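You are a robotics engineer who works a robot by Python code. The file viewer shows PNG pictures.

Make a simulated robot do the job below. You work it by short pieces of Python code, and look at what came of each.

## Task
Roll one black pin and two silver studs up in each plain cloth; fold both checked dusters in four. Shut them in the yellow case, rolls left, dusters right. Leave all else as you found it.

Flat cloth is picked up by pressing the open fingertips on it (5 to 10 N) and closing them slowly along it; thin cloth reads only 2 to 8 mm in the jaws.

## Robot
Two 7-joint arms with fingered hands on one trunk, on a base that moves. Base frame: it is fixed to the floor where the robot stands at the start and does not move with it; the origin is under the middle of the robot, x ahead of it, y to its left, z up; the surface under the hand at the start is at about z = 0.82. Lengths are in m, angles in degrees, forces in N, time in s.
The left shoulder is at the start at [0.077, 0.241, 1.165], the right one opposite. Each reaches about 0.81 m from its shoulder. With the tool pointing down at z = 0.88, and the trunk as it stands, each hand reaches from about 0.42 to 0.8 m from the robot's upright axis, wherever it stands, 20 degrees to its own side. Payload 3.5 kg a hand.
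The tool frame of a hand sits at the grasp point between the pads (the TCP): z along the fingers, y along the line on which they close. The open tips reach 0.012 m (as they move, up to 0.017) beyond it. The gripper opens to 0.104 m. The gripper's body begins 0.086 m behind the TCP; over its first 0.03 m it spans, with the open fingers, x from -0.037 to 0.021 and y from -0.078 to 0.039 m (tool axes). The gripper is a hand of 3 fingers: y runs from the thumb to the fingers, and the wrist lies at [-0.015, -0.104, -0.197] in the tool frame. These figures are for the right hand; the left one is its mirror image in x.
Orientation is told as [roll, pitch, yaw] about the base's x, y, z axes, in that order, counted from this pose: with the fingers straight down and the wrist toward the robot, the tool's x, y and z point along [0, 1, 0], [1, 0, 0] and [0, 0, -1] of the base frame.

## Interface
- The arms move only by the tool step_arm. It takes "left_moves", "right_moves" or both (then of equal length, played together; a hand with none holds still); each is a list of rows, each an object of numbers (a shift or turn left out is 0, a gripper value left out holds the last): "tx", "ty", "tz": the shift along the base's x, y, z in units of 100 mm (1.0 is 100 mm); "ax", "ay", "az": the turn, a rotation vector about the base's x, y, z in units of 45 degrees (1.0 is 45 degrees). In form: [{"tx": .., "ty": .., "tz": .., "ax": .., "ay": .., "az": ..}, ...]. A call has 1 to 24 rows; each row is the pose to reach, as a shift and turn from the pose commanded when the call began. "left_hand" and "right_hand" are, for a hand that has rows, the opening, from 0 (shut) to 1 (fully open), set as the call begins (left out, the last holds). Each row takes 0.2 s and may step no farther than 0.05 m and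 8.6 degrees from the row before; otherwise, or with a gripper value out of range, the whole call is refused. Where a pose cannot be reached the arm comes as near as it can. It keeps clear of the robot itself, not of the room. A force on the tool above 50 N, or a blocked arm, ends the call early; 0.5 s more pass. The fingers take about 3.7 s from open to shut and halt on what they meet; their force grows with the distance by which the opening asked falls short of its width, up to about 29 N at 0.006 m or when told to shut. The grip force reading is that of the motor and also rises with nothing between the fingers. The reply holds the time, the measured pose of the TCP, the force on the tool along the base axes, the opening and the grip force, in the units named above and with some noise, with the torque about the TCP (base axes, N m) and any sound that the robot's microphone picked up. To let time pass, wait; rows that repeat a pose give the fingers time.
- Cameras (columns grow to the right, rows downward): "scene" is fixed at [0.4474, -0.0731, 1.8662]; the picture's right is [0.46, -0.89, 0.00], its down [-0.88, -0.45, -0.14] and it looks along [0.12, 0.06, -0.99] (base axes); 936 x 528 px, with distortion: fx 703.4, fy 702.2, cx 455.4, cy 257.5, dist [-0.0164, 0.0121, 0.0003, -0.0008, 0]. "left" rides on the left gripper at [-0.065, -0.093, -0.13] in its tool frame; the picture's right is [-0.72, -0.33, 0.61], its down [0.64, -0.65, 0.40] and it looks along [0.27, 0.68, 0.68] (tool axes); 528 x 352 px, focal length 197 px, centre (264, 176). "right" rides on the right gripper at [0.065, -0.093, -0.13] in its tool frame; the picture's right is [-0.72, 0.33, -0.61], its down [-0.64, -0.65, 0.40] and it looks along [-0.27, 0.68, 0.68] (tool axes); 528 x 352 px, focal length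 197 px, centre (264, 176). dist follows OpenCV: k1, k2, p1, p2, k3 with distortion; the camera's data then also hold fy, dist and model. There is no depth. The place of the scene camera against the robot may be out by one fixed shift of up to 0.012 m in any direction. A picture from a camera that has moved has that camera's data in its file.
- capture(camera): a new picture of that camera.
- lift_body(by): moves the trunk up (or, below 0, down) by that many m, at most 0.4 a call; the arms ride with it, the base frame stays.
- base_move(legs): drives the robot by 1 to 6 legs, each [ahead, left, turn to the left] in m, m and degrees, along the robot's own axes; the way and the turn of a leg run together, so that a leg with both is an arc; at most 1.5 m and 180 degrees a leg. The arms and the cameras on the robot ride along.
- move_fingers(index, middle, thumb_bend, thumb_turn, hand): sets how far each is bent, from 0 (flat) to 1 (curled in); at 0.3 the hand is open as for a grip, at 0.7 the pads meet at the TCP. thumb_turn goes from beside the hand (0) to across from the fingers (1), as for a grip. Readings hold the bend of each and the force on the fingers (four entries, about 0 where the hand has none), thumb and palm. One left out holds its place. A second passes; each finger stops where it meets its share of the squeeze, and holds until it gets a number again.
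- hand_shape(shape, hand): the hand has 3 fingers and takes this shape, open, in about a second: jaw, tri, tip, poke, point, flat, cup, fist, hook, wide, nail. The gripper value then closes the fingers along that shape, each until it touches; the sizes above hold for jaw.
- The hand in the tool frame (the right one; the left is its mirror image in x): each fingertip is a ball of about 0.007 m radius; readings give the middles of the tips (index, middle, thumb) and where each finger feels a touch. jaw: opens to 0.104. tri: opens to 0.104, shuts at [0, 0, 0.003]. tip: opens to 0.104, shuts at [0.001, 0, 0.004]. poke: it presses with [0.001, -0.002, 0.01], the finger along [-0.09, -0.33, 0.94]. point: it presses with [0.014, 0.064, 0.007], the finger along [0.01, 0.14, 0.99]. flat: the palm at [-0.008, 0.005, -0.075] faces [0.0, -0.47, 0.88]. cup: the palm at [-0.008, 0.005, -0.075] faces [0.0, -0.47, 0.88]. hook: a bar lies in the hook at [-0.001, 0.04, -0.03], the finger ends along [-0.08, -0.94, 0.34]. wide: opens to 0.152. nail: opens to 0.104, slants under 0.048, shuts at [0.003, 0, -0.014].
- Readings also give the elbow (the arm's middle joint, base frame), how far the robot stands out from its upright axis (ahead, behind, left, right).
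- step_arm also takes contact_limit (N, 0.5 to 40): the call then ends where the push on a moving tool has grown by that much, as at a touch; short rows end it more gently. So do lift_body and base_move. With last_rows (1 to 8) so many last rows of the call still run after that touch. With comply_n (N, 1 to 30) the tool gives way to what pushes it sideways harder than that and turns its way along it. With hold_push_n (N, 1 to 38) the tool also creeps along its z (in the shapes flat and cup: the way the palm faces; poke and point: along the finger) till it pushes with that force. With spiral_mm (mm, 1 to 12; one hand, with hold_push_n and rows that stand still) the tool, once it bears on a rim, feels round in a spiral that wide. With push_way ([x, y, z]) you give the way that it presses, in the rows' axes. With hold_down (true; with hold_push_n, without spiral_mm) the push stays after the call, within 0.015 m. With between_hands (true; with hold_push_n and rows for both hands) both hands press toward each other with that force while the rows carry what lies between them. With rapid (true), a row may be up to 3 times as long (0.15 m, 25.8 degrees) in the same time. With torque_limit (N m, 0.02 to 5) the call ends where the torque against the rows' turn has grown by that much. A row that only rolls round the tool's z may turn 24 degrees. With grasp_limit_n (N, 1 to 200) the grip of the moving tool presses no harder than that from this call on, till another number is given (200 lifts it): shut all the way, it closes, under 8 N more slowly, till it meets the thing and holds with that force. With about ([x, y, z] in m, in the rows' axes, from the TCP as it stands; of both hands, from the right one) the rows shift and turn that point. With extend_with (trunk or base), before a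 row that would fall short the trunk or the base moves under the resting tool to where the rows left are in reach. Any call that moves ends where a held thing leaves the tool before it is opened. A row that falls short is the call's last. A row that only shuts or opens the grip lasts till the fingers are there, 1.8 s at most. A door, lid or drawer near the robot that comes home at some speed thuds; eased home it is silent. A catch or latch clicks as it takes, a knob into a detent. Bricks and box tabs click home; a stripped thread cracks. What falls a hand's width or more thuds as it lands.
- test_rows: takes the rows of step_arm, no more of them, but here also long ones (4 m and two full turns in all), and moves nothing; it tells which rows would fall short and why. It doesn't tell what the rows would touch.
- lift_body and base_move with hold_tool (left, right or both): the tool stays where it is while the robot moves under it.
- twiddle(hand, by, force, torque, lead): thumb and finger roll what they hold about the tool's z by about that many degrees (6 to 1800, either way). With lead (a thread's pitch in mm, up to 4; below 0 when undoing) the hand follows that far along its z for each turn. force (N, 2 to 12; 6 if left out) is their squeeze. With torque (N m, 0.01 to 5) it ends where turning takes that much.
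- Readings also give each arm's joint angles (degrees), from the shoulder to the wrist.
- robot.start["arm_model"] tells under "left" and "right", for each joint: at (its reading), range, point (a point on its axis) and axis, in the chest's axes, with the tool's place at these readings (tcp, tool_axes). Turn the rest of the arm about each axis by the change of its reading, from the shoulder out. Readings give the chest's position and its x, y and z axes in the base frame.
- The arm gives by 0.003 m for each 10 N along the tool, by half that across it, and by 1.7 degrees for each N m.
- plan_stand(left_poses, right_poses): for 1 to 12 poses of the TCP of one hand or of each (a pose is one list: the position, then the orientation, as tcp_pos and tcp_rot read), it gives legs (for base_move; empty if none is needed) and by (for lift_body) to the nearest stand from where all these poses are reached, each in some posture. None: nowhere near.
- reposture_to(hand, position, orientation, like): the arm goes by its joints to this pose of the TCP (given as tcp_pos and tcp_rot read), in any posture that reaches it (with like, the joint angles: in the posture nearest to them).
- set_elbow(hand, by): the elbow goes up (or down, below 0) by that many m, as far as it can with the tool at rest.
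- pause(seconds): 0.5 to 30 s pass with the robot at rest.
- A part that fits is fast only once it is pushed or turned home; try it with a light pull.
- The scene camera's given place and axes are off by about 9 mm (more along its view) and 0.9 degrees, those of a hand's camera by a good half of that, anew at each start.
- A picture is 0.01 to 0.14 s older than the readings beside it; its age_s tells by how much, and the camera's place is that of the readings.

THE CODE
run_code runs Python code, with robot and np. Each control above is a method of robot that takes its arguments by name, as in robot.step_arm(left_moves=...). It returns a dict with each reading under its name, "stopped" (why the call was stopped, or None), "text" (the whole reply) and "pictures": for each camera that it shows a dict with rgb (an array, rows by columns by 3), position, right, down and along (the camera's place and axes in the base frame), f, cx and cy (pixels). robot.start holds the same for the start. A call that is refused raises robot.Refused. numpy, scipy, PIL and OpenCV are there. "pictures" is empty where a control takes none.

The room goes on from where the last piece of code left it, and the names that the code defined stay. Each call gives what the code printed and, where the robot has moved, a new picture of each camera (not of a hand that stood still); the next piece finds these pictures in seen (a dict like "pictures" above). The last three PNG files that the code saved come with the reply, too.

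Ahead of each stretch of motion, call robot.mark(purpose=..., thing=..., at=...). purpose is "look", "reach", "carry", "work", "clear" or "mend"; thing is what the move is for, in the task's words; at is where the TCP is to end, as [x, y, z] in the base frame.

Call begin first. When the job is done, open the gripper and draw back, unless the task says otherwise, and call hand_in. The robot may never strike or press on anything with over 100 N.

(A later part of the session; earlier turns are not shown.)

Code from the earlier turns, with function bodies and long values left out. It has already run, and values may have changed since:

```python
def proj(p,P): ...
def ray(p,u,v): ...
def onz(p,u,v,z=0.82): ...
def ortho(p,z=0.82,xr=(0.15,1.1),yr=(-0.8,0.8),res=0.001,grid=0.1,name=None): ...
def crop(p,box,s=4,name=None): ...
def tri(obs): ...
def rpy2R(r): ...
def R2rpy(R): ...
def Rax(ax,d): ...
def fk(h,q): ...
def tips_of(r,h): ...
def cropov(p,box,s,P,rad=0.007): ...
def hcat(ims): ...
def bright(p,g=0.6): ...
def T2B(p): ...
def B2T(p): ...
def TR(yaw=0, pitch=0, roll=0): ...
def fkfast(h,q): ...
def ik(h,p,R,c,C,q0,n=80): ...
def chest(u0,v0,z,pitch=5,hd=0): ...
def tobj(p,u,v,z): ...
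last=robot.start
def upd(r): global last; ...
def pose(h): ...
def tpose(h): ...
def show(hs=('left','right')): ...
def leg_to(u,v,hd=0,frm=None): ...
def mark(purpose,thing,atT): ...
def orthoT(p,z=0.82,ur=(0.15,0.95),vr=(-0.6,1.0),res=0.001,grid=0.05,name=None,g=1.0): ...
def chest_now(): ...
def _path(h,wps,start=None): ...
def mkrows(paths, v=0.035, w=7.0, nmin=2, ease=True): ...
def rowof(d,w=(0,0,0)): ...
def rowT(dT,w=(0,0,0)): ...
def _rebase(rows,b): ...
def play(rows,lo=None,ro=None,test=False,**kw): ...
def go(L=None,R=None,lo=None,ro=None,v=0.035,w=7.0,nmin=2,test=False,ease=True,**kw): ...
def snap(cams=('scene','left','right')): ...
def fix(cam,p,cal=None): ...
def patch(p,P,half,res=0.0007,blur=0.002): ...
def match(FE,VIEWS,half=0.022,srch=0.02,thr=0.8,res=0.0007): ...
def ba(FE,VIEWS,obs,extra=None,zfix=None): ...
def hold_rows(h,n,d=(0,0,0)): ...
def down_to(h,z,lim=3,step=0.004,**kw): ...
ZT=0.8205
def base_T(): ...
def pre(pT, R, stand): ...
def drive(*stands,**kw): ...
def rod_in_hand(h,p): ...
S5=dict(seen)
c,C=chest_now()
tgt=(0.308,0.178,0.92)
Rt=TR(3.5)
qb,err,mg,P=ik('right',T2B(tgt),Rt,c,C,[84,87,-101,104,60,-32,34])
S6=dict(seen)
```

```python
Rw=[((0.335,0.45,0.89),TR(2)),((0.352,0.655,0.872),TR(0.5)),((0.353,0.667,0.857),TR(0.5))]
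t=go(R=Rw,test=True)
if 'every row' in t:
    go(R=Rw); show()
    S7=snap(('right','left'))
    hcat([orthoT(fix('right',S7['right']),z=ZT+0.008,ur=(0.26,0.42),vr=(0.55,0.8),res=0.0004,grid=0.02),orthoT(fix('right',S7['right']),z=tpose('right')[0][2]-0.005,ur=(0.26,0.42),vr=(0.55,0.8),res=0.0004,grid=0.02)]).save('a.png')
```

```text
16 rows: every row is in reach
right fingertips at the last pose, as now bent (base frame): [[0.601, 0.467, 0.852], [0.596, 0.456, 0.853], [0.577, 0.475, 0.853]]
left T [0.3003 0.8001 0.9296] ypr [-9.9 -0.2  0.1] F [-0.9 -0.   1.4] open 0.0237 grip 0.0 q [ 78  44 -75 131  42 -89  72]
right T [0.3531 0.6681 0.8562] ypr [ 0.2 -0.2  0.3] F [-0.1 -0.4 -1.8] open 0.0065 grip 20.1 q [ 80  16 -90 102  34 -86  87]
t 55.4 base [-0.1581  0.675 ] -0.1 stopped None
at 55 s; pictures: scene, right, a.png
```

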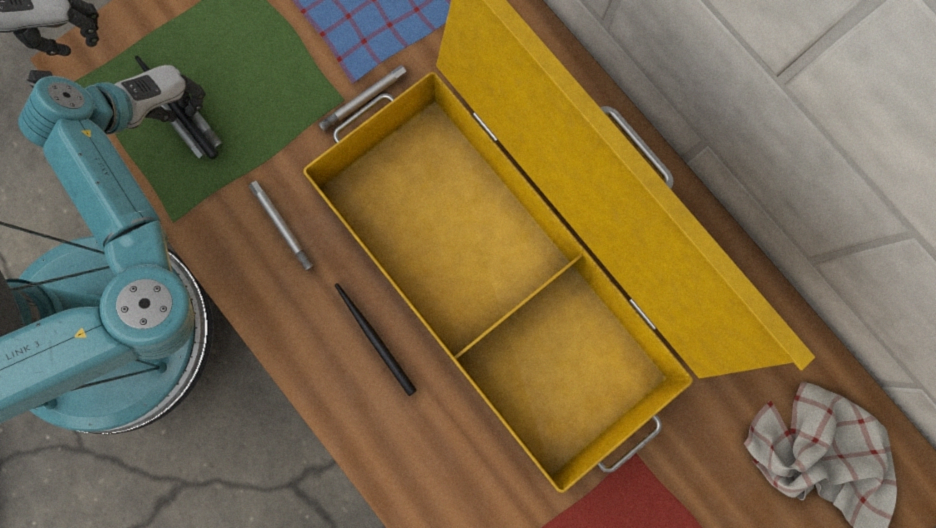

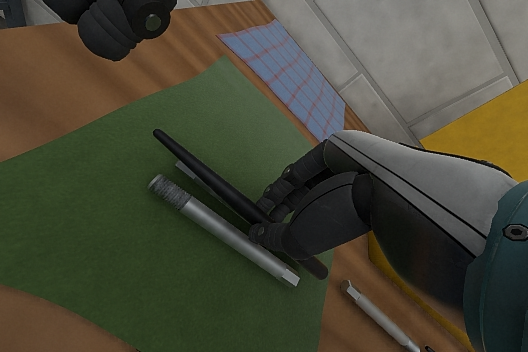

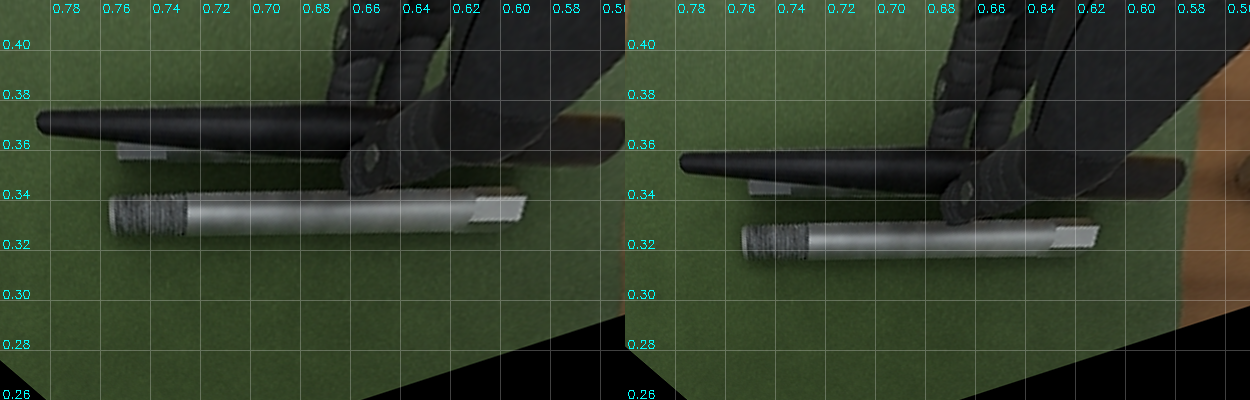

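```python
go(R=[((0.3515,0.668,0.851),TR(2.8))],v=0.01)
down_to('right',0.840,lim=3,step=0.002); show(['right'])
mark('clear','black pin on the green cloth',(0.28,0.58,0.88))
play(hold_rows('right',3,(0,0,0.001)),ro=0.016); show(['right'])
go(R=[((0.350,0.667,0.872),TR(3)),((0.28,0.58,0.89),TR(12))]); show(['right'])
```

```text
STOPPED: stopped in row 4 (right hand): the force on the tool changed by as much as was asked; the commanded pose now lies on the row's line, as far along as the tool got
right T [0.3515 0.6671 0.8491] ypr [2.8 0.  0.1] F [-0.   0.1 -2.2] open 0.0065 grip 20.2 q [ 80  17 -90 102  34 -84  85]
t 57.8 base [-0.1582  0.6751] -0.1 stopped stopped in row 4 (right hand): the force on the tool changed by as much as was asked; the commanded pose now lies on the row's line, as far along as the tool got
right T [0.3517 0.6672 0.85  ] ypr [2.8 0.  0.1] F [ 0.1 -0.1 -0.1] open 0.0145 grip 0.1 q [ 80  17 -90 102  34 -84  85]
t 58.8 base [-0.1581  0.675 ] -0.1 stopped None
right T [0.2793 0.5798 0.8904] ypr [12.1 -0.1 -0.3] F [ 0.5  0.6 -0.1] open 0.0136 grip 0.0 q [ 81  39 -88 131  37 -85  80]
t 60.3 base [-0.1582  0.6751] -0.1 stopped None
at 60 s; pictures: scene, right
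```

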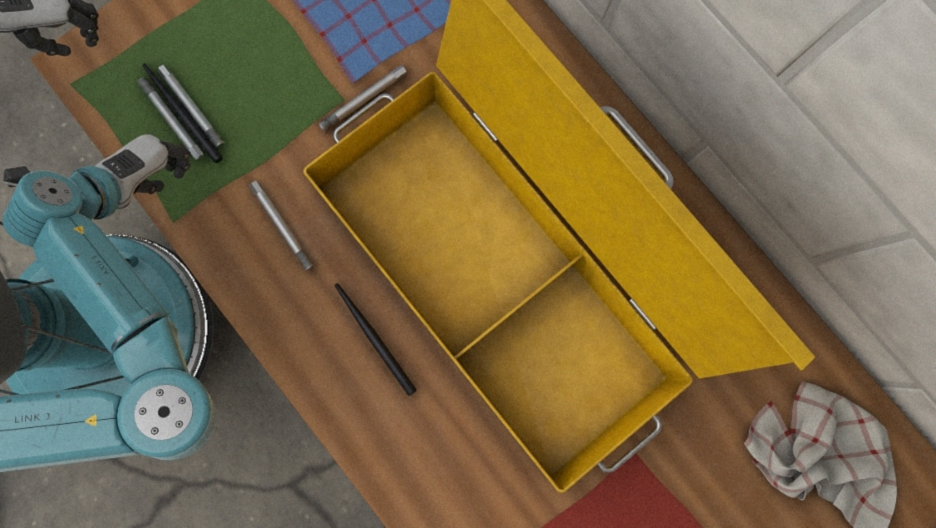

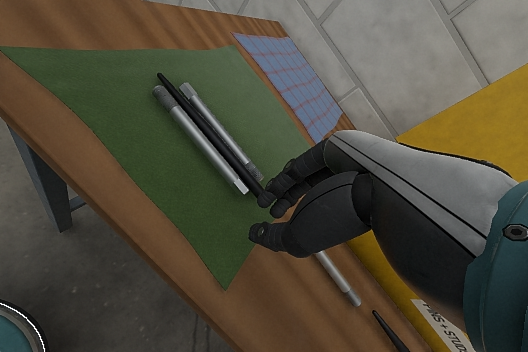

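```python
mark('reach','near edge of the green cloth',(0.276,0.775,0.833))
Lw=[((0.277,0.777,0.875),TR(-5)),((0.277,0.775,0.837),TR(-5))]
Rw=[((0.275,0.585,0.86),TR(5)),((0.275,0.586,0.837),TR(5))]
t=go(L=Lw,R=Rw,test=True)
if 'every row' in t:
    go(L=Lw,R=Rw,lo=0.034,ro=0.034,v=0.025); show()
    r=play({'left':[rowT((0,0,0))]*4,'right':[rowT((0,0,0))]*4},hold_push_n=6); show()
    for h in('left','right'): print(last[h+'_finger forces'],B2T(tips_of(last,h)))
```

```text
5 rows: every row is in reach
left fingertips at the last pose, as now bent (base frame): [[0.578, 0.584, 0.833], [0.586, 0.599, 0.834], [0.548, 0.607, 0.834]]
right fingertips at the last pose, as now bent (base frame): [[0.504, 0.427, 0.831], [0.499, 0.411, 0.832], [0.473, 0.431, 0.834]]
left T [0.2771 0.7748 0.8367] ypr [-5.2 -0.2  0. ] F [-0.3  0.6  1.2] open 0.0349 grip 0.0 q [ 66  38 -84 127  24 -89  82]
right T [0.2754 0.586  0.8361] ypr [5.1 0.3 0.1] F [0.3 0.1 0.1] open 0.0296 grip 0.0 q [ 75  36 -93 126  27 -86  89]
t 62.0 base [-0.1581  0.675 ] -0.1 stopped None
left T [0.2767 0.7751 0.8326] ypr [-5.2 -0.2  0. ] F [ 0.2 -0.7  1.7] open 0.0351 grip 0.0 q [ 66  38 -84 127  23 -88  82]
right T [0.276  0.5863 0.8319] ypr [5.2 0.1 0.2] F [0.6 0.1 4.8] open 0.0365 grip 3.3 q [ 74  35 -93 126  26 -86  88]
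t 63.4 base [-0.1582  0.6751] -0.1 stopped None
[0.1, 0.0, 0.0, 0.0, 0.0, 0.0] [[0.3002 0.7671 0.828 ]
 [0.3017 0.7836 0.8299]
 [0.2511 0.7776 0.8294]]
[0.0, 0.0, 0.0, 0.0, 0.0, 0.0] [[0.2993 0.5946 0.8277]
 [0.3017 0.5767 0.8274]
 [0.2514 0.5845 0.8299]]
at 63 s; pictures: scene, right, left
```

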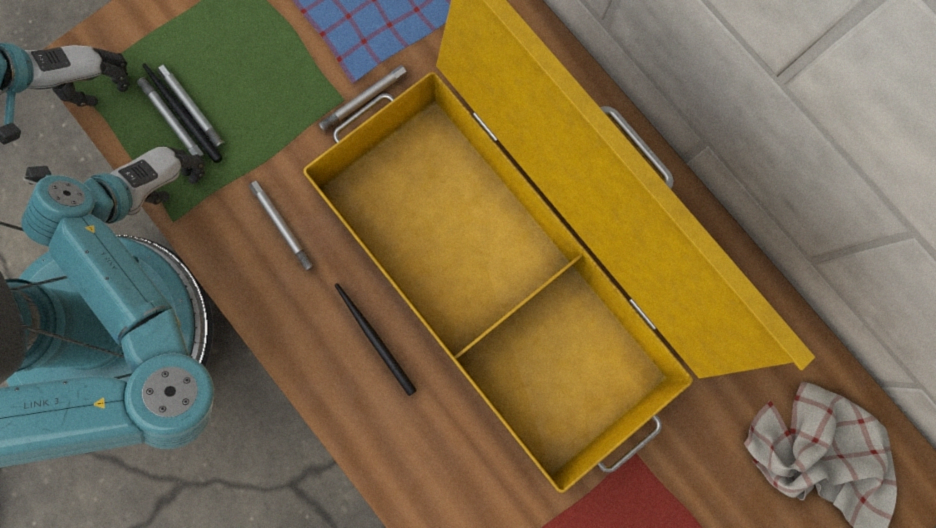

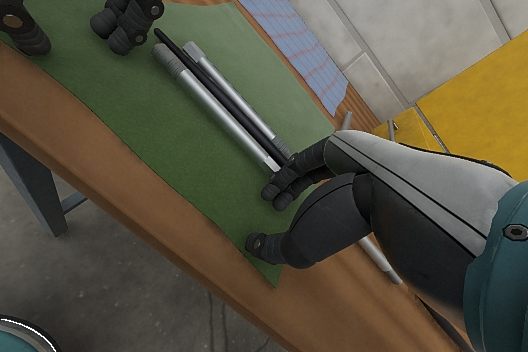

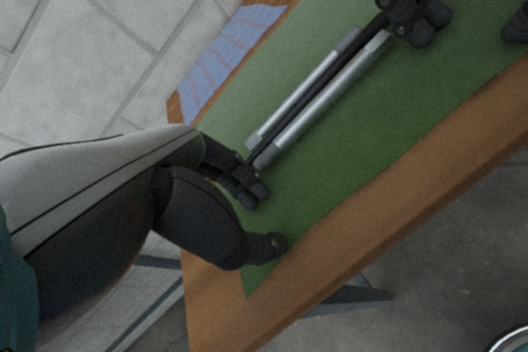

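```python
print(last['text'])
hcat([cropov(bright(fix('left',seen['left'])),(210,150,330,300),5,tips_of(last,'left')),cropov(bright(fix('right',seen['right'])),(210,150,330,300),5,tips_of(last,'right'))]).save('a.png')
```

```text
clock: 63.4
left_tcp_pos: [0.5649, 0.5985, 0.8326]
left_tcp_rot: [0.0, -0.2, -28.9]
left_contact_force: [-0.1, -0.7, 1.7]
left_mean force: [-0.38, -0.25, 1.31]
left_wrist_torque: [0.11, 0.03, 0.02]
left_opening: 0.0351
left_grip_force: 0.0
left_shape: jaw
left_bend: [0.57, 0.58, 0.57, 1.0]
left_finger forces: [0.1, 0.0, 0.0, 0.0, 0.0, 0.0]
left_fingertips: [[-0.0058, 0.0241, 0.0047], [0.0107, 0.0241, 0.0028], [0.0002, -0.0257, 0.0031]]
left_joint angles: [65.8, 37.6, -84.2, 127.1, 23.2, -88.1, 81.5]
left_elbow: [0.557, 0.931, 1.026]
right_tcp_pos: [0.4884, 0.4259, 0.8319]
right_tcp_rot: [0.2, 0.1, -18.5]
right_contact_force: [0.6, -0.2, 4.8]
right_mean force: [0.06, -0.14, 4.01]
right_wrist_torque: [-0.01, 0.01, 0.05]
right_opening: 0.0365
right_grip_force: 3.3
right_shape: jaw
right_bend: [0.57, 0.57, 0.55, 1.0]
right_finger forces: [0.0, 0.0, 0.0, 0.0, 0.0, 0.0]
right_fingertips: [[0.0062, 0.0239, 0.0042], [-0.0119, 0.0247, 0.0044], [0.0004, -0.0247, 0.002]]
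right_joint angles: [74.4, 35.4, -93.4, 125.9, 26.3, -85.8, 88.5]
right_elbow: [0.256, 0.197, 1.053]
left joints allow a turn about the tool's z of: [240.0, -90.0]
right joints allow a turn about the tool's z of: [90.0, -70.0]
trunk travel left (down, up): [-0.262, 0.492]
robot x, y, heading: [0.1265, 0.6817, -23.8]
stands out: [0.5, 0.24, 0.46, 0.45]
chest position: [0.1791, 0.6592, 1.1682]
chest axes: [[0.9032, -0.3986, -0.1594], [0.4037, 0.9149, -0.0001], [0.1459, -0.0643, 0.9872]]
at 63 s; pictures: a.png
```

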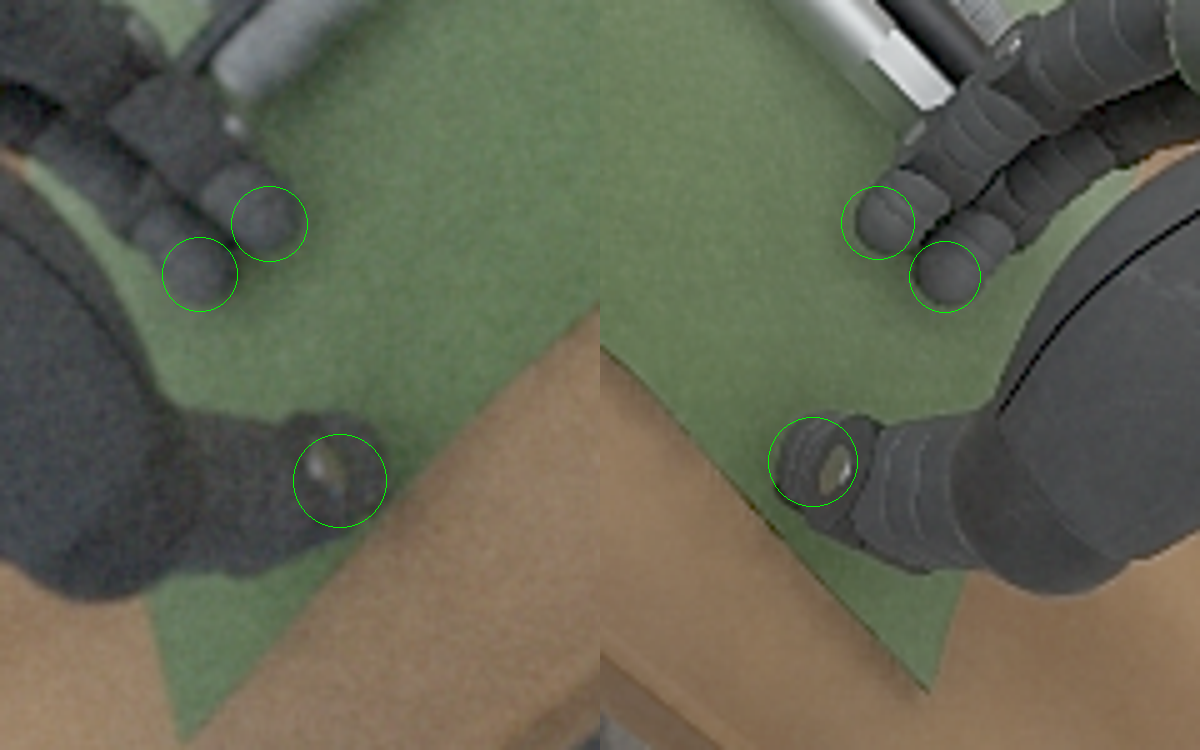

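```python
def both(rows): return {'left':rows,'right':rows}
mark('work','green cloth: pinch the near edge',(0.29,0.775,0.833))
play(both([rowT((0,0,0),(0,-1.5,0))]*6),hold_push_n=7); show()
sh=[0.002,0.0045,0.007,0.0095,0.012,0.014,0.014,0.014,0.014]
play(both([rowT((d,0,0)) for d in sh]),lo=0,ro=0,hold_push_n=7,grasp_limit_n=20); show()
pl,_=tpose('left'); pr,_=tpose('right')
go(L=[(pl+[0.006,0,0.022],TR(-5,0))],R=[(pr+[0.006,0,0.022],TR(5,0))],v=0.01); show()
for h in('left','right'): print(last[h+'_finger forces'],last[h+'_fingertips'])
```

```text
left T [0.2773 0.7746 0.8326] ypr [-5.2 -1.5  0.2] F [-0.7 -0.6  6.5] open 0.0364 grip 1.1 q [ 65  38 -85 127  21 -88  82]
right T [0.2769 0.5869 0.8314] ypr [ 5.  -1.7  0. ] F [1.5 0.6 7.5] open 0.024 grip 0.9 q [ 74  35 -94 126  24 -86  89]
t 65.1 base [-0.1581  0.675 ] -0.1 stopped None
STOPPED: stopped in row 8 (left hand): the held thing left the tool; the commanded pose is now the measured one
left T [0.2906 0.7737 0.8322] ypr [-5.2 -1.5  0.3] F [-0.7 -0.5  1.4] open 0.0141 grip 20.4 q [ 66  37 -84 125  22 -87  80]
right T [0.2889 0.5869 0.8309] ypr [ 5.1 -1.8  0. ] F [-0.1 -0.2  2.5] open 0.007 grip 19.9 q [ 74  35 -93 124  24 -85  88]
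t 67.1 base [-0.1582  0.6751] -0.1 stopped stopped in row 8 (left hand): the held thing left the tool; the commanded pose is now the measured one
left T [0.2965 0.774  0.8539] ypr [-5.2 -0.2  0. ] F [-0.5 -0.6  0.9] open 0.0005 grip 19.8 q [ 68  37 -81 125  28 -88  79]
right T [0.2954 0.5872 0.8524] ypr [5.1 0.  0.1] F [ 0.2  0.1 -0.3] open 0.0064 grip 20.5 q [ 76  35 -90 124  30 -86  86]
t 68.8 base [-0.1581  0.675 ] -0.1 stopped None
[0.1, 0.0, 0.0, 0.0, 0.0, 0.0] [[-0.0052, 0.0073, 0.0033], [0.0117, -0.0028, 0.0031], [-0.0023, -0.0047, 0.0011]]
[0.0, 0.0, 0.0, 0.0, 0.1, 0.0] [[0.0079, 0.0081, 0.0029], [-0.0108, 0.0061, 0.0019], [0.0016, -0.0039, 0.0001]]
at 69 s; pictures: scene, right, left
```

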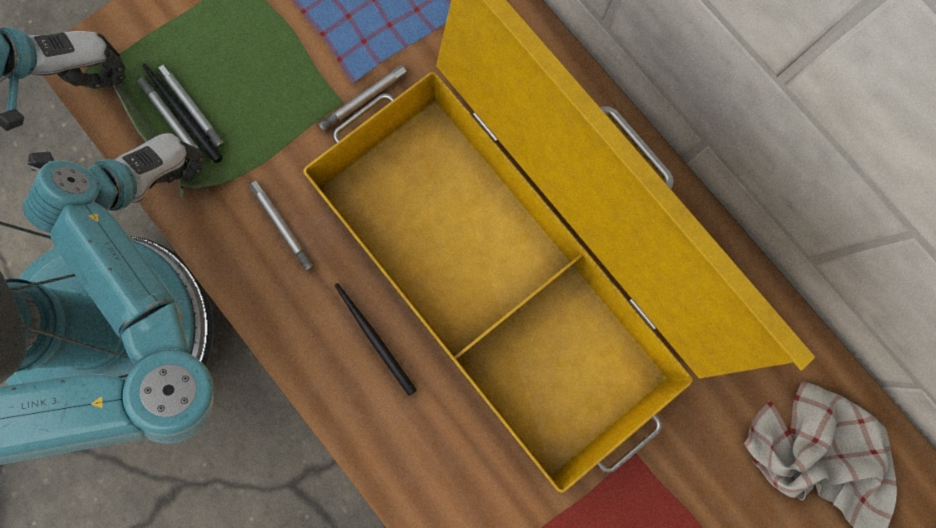

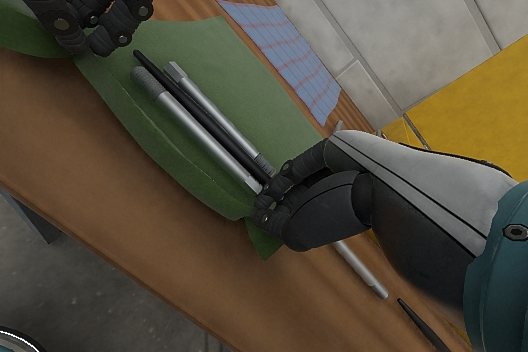

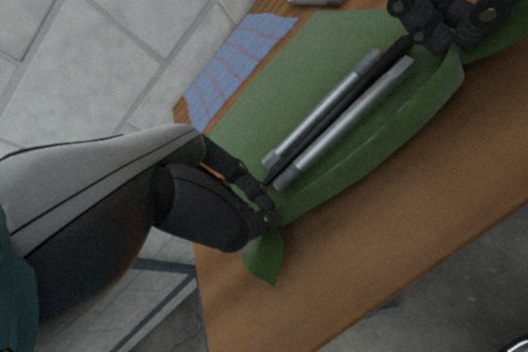

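```python
def big(cam,box=None,s=3,g=0.65,p=None):
    p=p or seen[cam]; H,W=p['rgb'].shape[:2]
    return crop(bright(p,g),box or (0,0,W,H),s)
big('right',(0,0,400,300),3).save('a.png'); big('left',(150,0,528,320),3).save('b.png'); big('scene',(40,0,340,230),4).save('c.png')
```

```text
at 69 s; pictures: a.png, b.png, c.png
```

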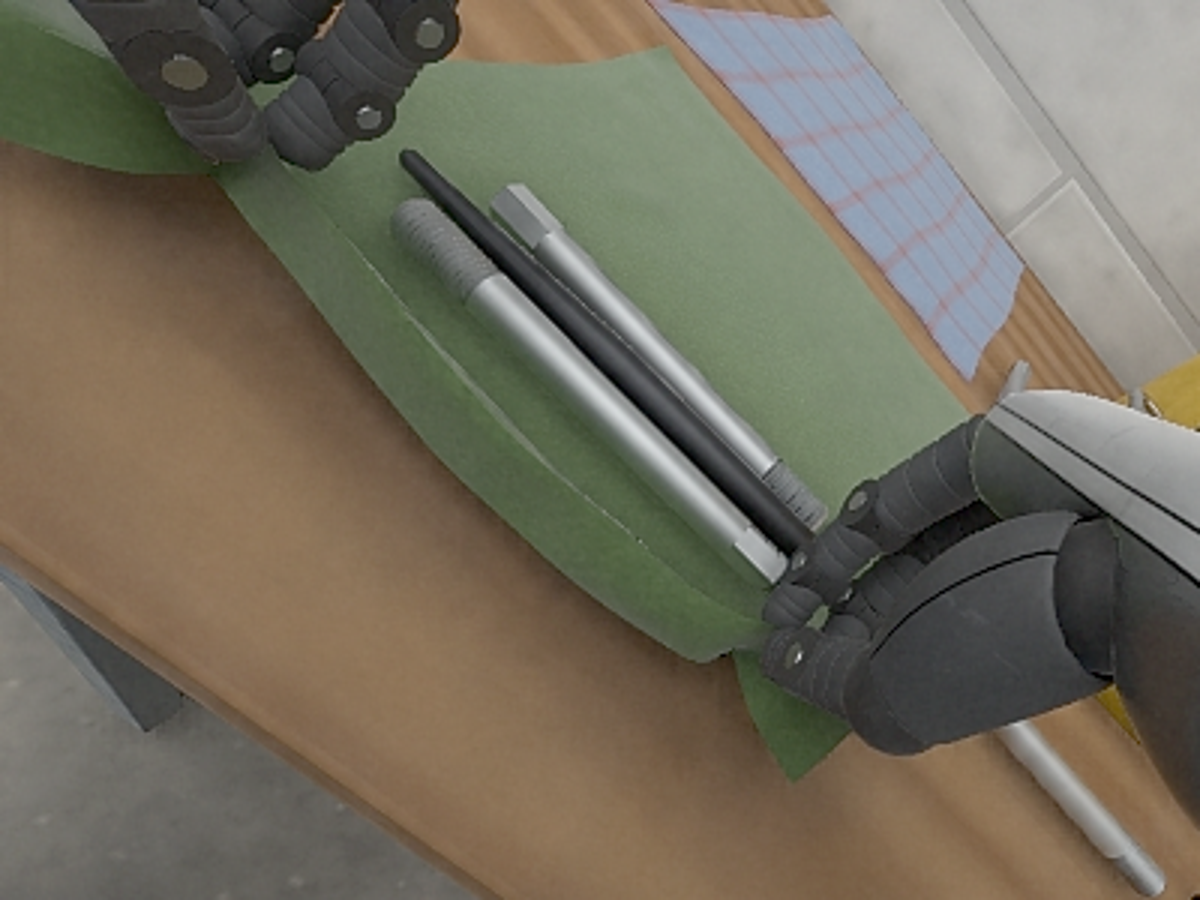

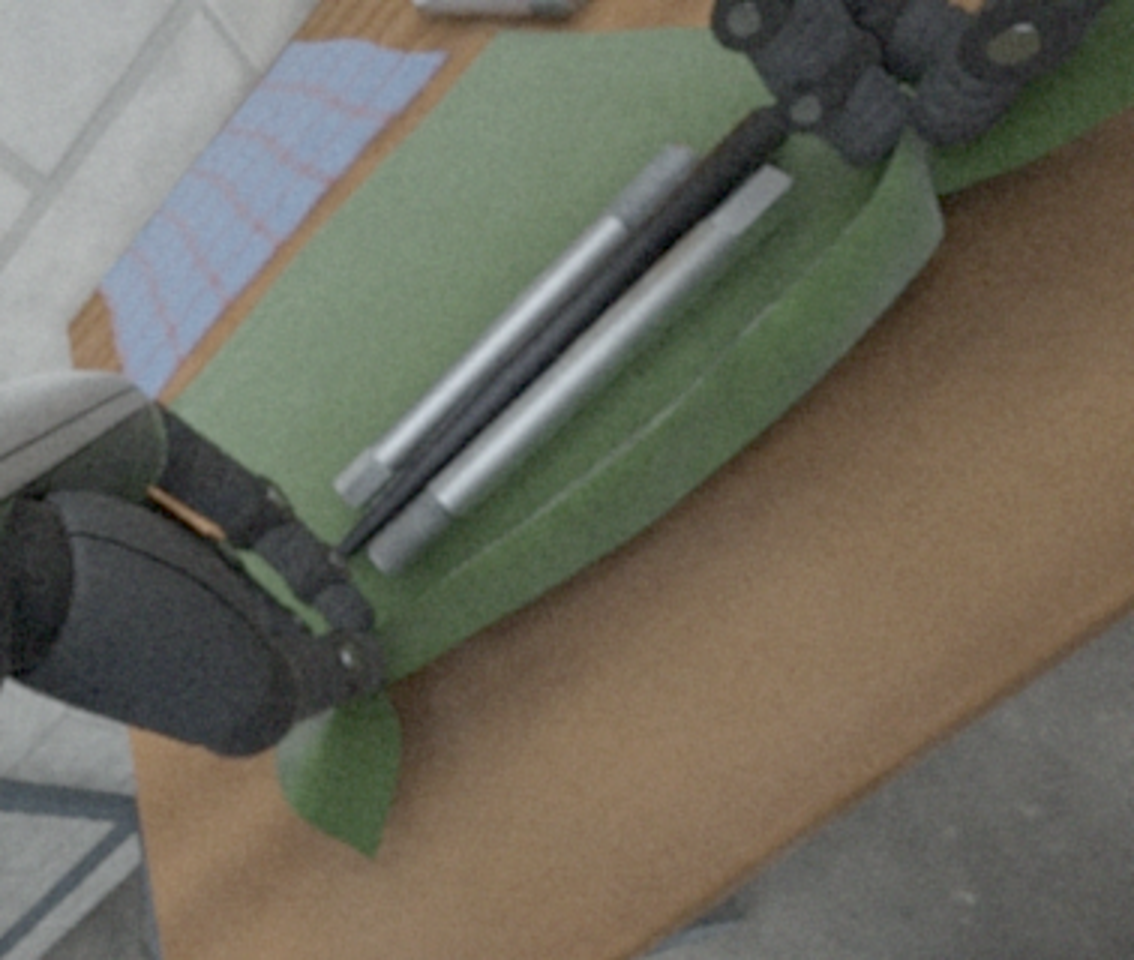

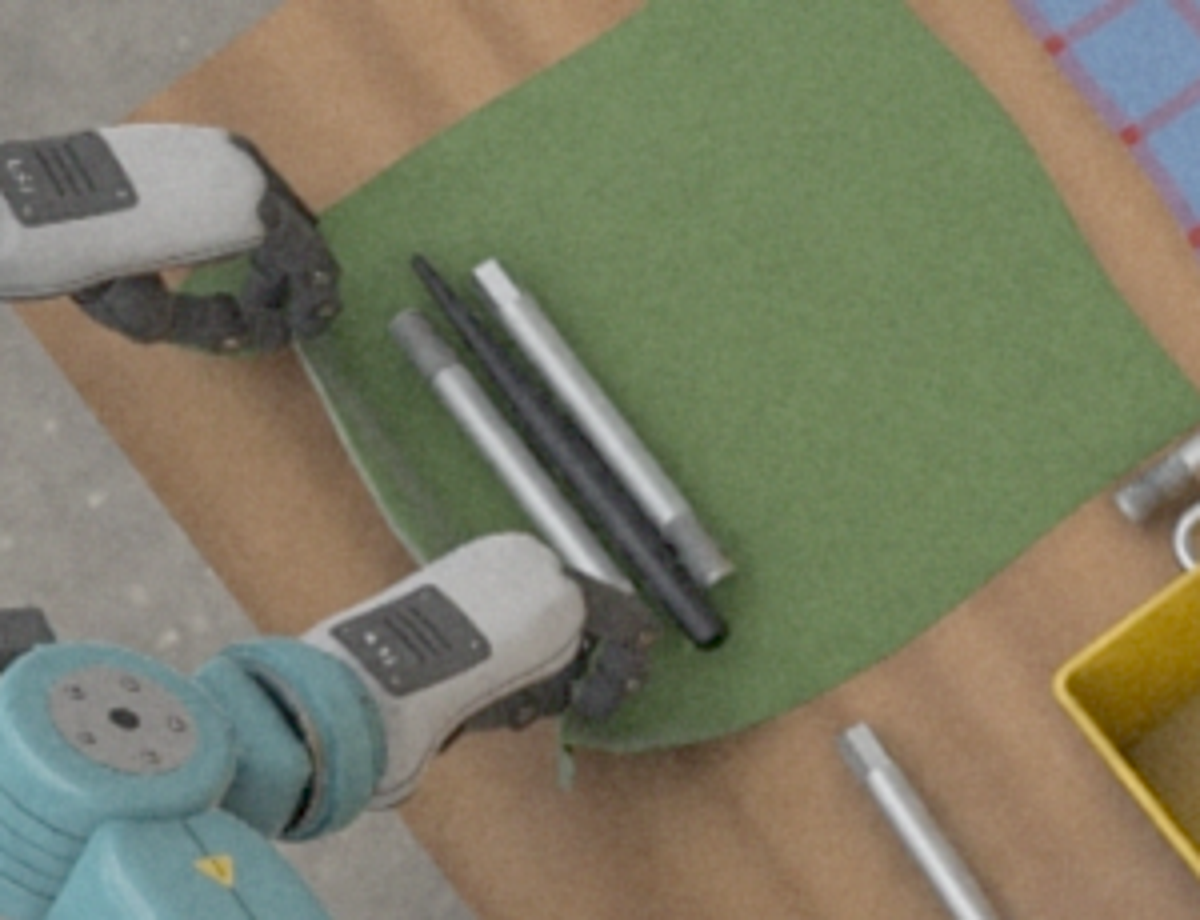

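```python
mark('work','green cloth: fold the near edge over the pin and studs',(0.368,0.775,0.855))
def flapw(v,yaw): return [((0.32,v,0.858),TR(yaw,6)),((0.345,v,0.858),TR(yaw,15)),((0.368,v,0.855),TR(yaw,25))]
t=go(L=flapw(0.775,-5),R=flapw(0.586,5),v=0.008,w=4,test=True)
if 'every row' in t:
    go(L=flapw(0.775,-5),R=flapw(0.586,5),v=0.008,w=4); show()
```

```text
11 rows: every row is in reach
left fingertips at the last pose, as now bent (base frame): [[0.651, 0.553, 0.849], [0.651, 0.574, 0.854], [0.643, 0.562, 0.856]]
right fingertips at the last pose, as now bent (base frame): [[0.58, 0.394, 0.849], [0.573, 0.377, 0.85], [0.569, 0.392, 0.856]]
left T [0.3682 0.7745 0.8553] ypr [-5.  25.  -0.2] F [-0.5 -0.6  0.1] open 0.0002 grip 20.1 q [ 77  24 -74  86  60 -87  53]
right T [0.3672 0.5857 0.8553] ypr [ 4.8 25.   0. ] F [-0.6  0.6  0.4] open 0.0023 grip 20.5 q [ 83  23 -83  85  65 -82  56]
t 71.7 base [-0.1581  0.675 ] -0.1 stopped None
at 72 s; pictures: scene, right, left
```

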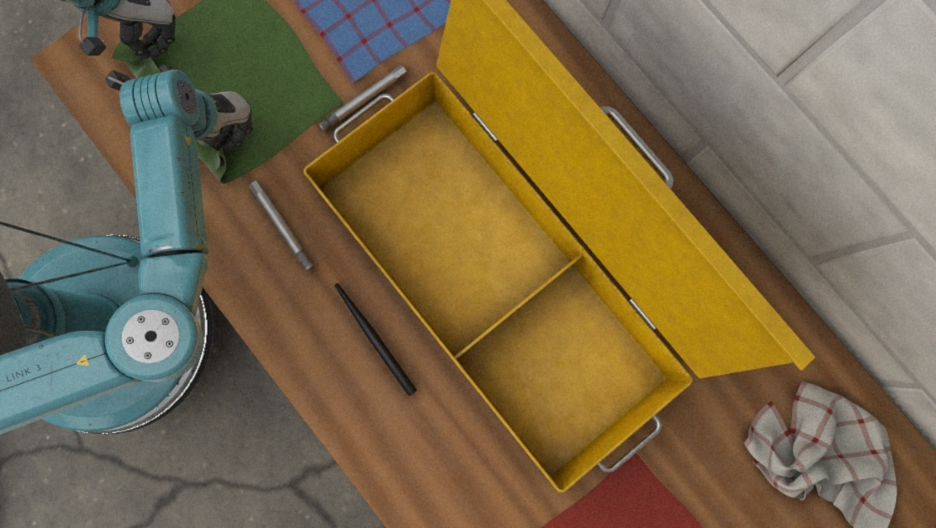

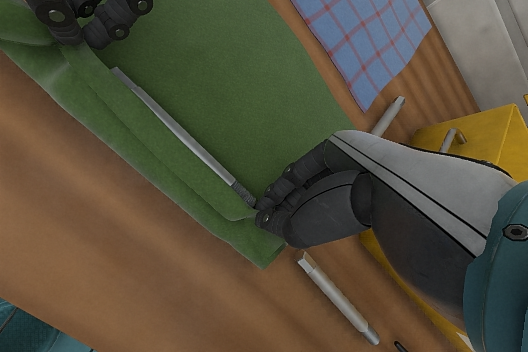

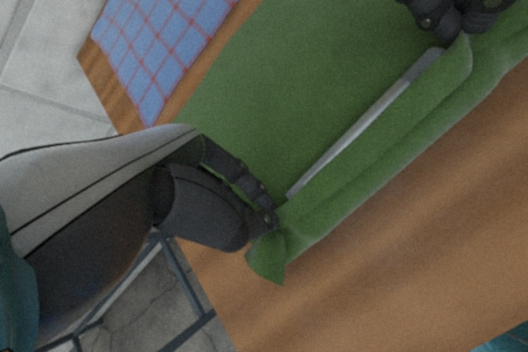

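```python
big('right',(0,0,340,300),4).save('a.png'); big('left',(200,0,528,310),4).save('b.png')
kw=dict(ur=(0.28,0.46),vr=(0.52,0.84),res=0.0005,grid=0.02,g=0.65)
hcat([orthoT(fix('left',seen['left']),z=ZT+0.012,**kw),orthoT(fix('right',seen['right']),z=ZT+0.012,**kw)]).save('c.png')
```

```text
at 72 s; pictures: a.png, b.png, c.png
```

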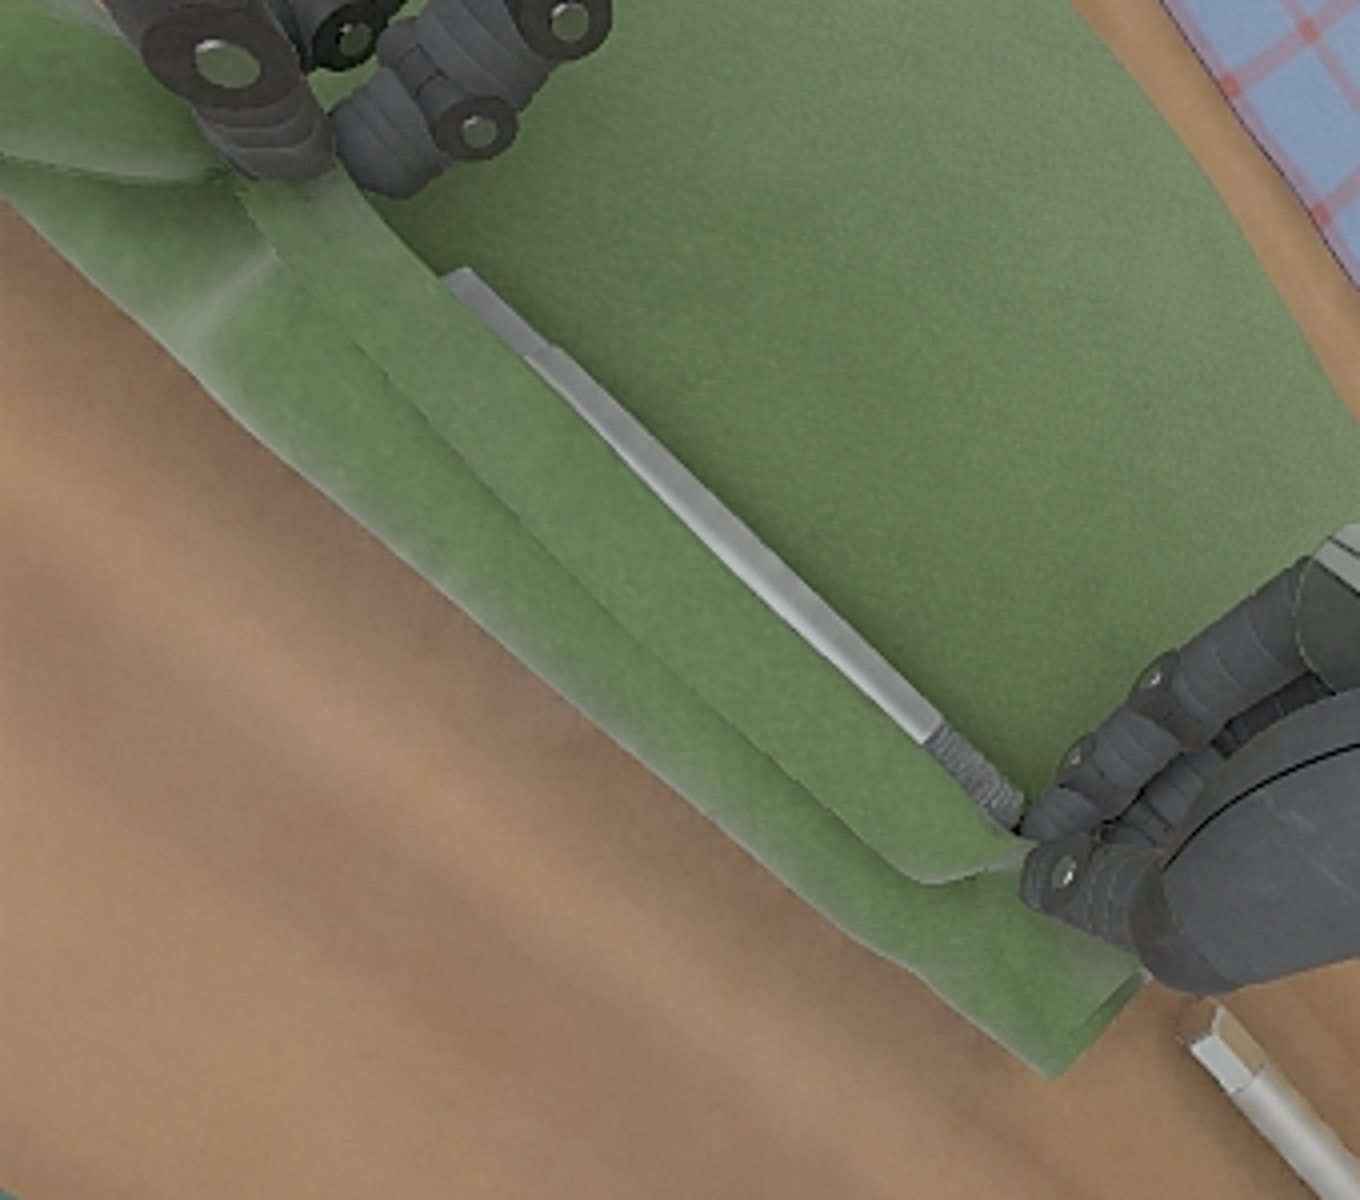

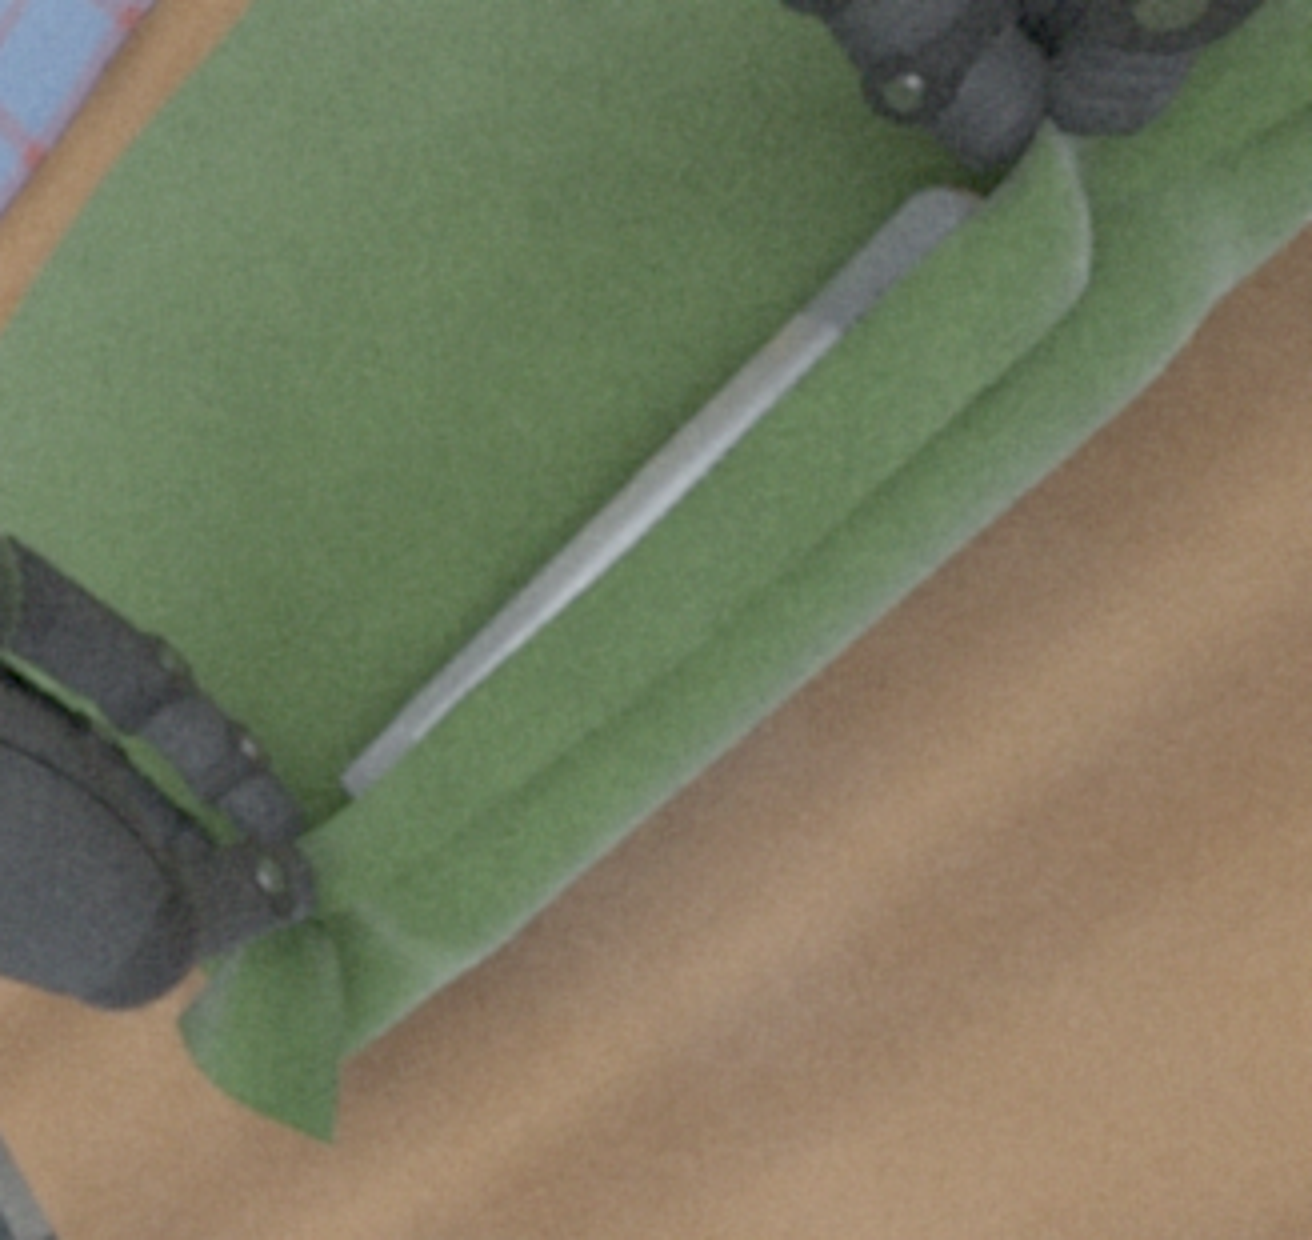

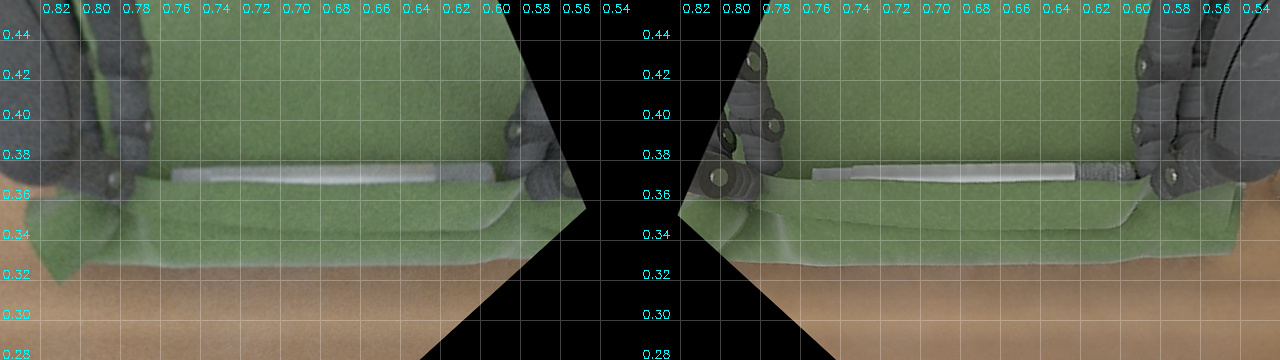

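```python
mark('clear','green cloth flap',(0.39,0.775,0.89))
rows=[rowT(d) for d in [(0.002,0,0.0),(0.005,0,0.001),(0.008,0,0.002),(0.011,0,0.003),(0.014,0,0.006),(0.018,0,0.014),(0.021,0,0.026),(0.022,0,0.036)]]
play(both(rows),lo=0.026,ro=0.026); show()
```

```text
left T [0.39   0.7749 0.8916] ypr [-5.  25.  -0.2] F [ 0.9 -0.   0.2] open 0.0276 grip 0.1 q [ 81  22 -72  80  63 -90  49]
right T [0.3892 0.5859 0.8905] ypr [ 4.9 25.1  0.1] F [-0.2  0.5  0. ] open 0.0264 grip 0.0 q [ 86  21 -80  79  68 -85  52]
t 74.2 base [-0.1582  0.6751] -0.1 stopped None
at 74 s; pictures: scene, right, left
```

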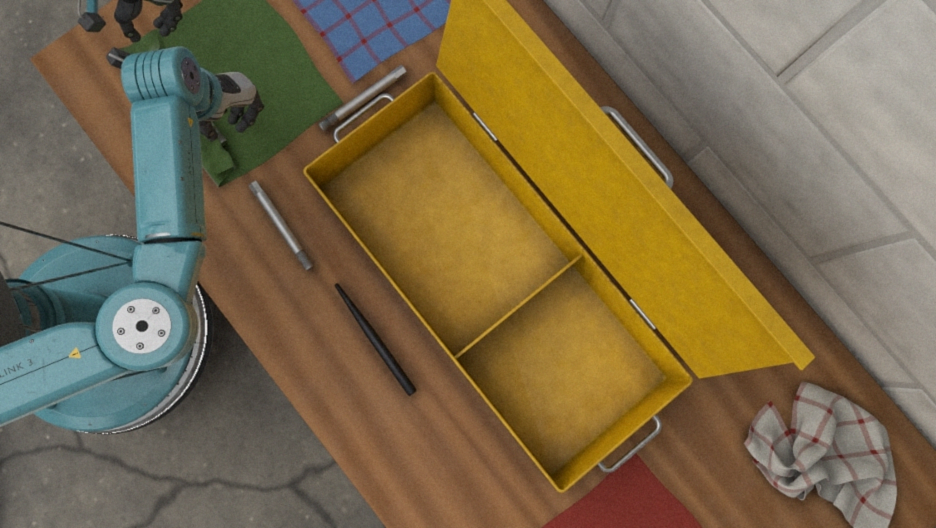

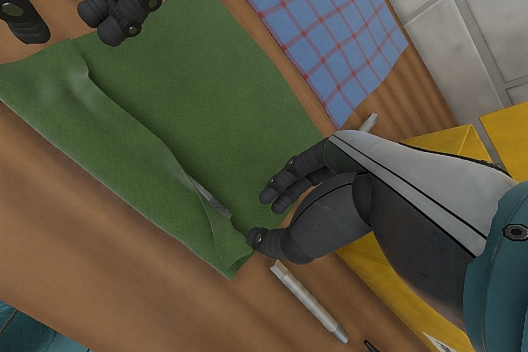

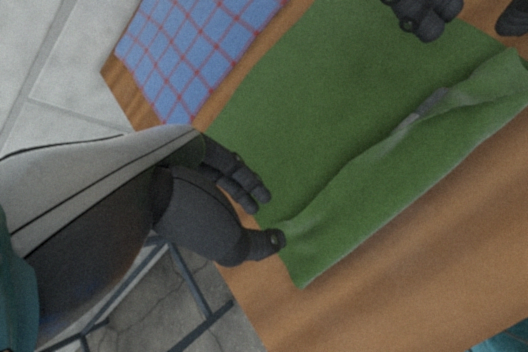

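```python
big('right',(0,0,340,300),4).save('a.png'); big('left',(200,0,528,310),4).save('b.png')
kw=dict(ur=(0.28,0.46),vr=(0.52,0.84),res=0.0005,grid=0.02,g=0.65)
hcat([orthoT(fix('left',seen['left']),z=ZT+0.015,**kw),orthoT(fix('right',seen['right']),z=ZT+0.015,**kw)]).save('c.png')
```

```text
at 74 s; pictures: a.png, b.png, c.png
```

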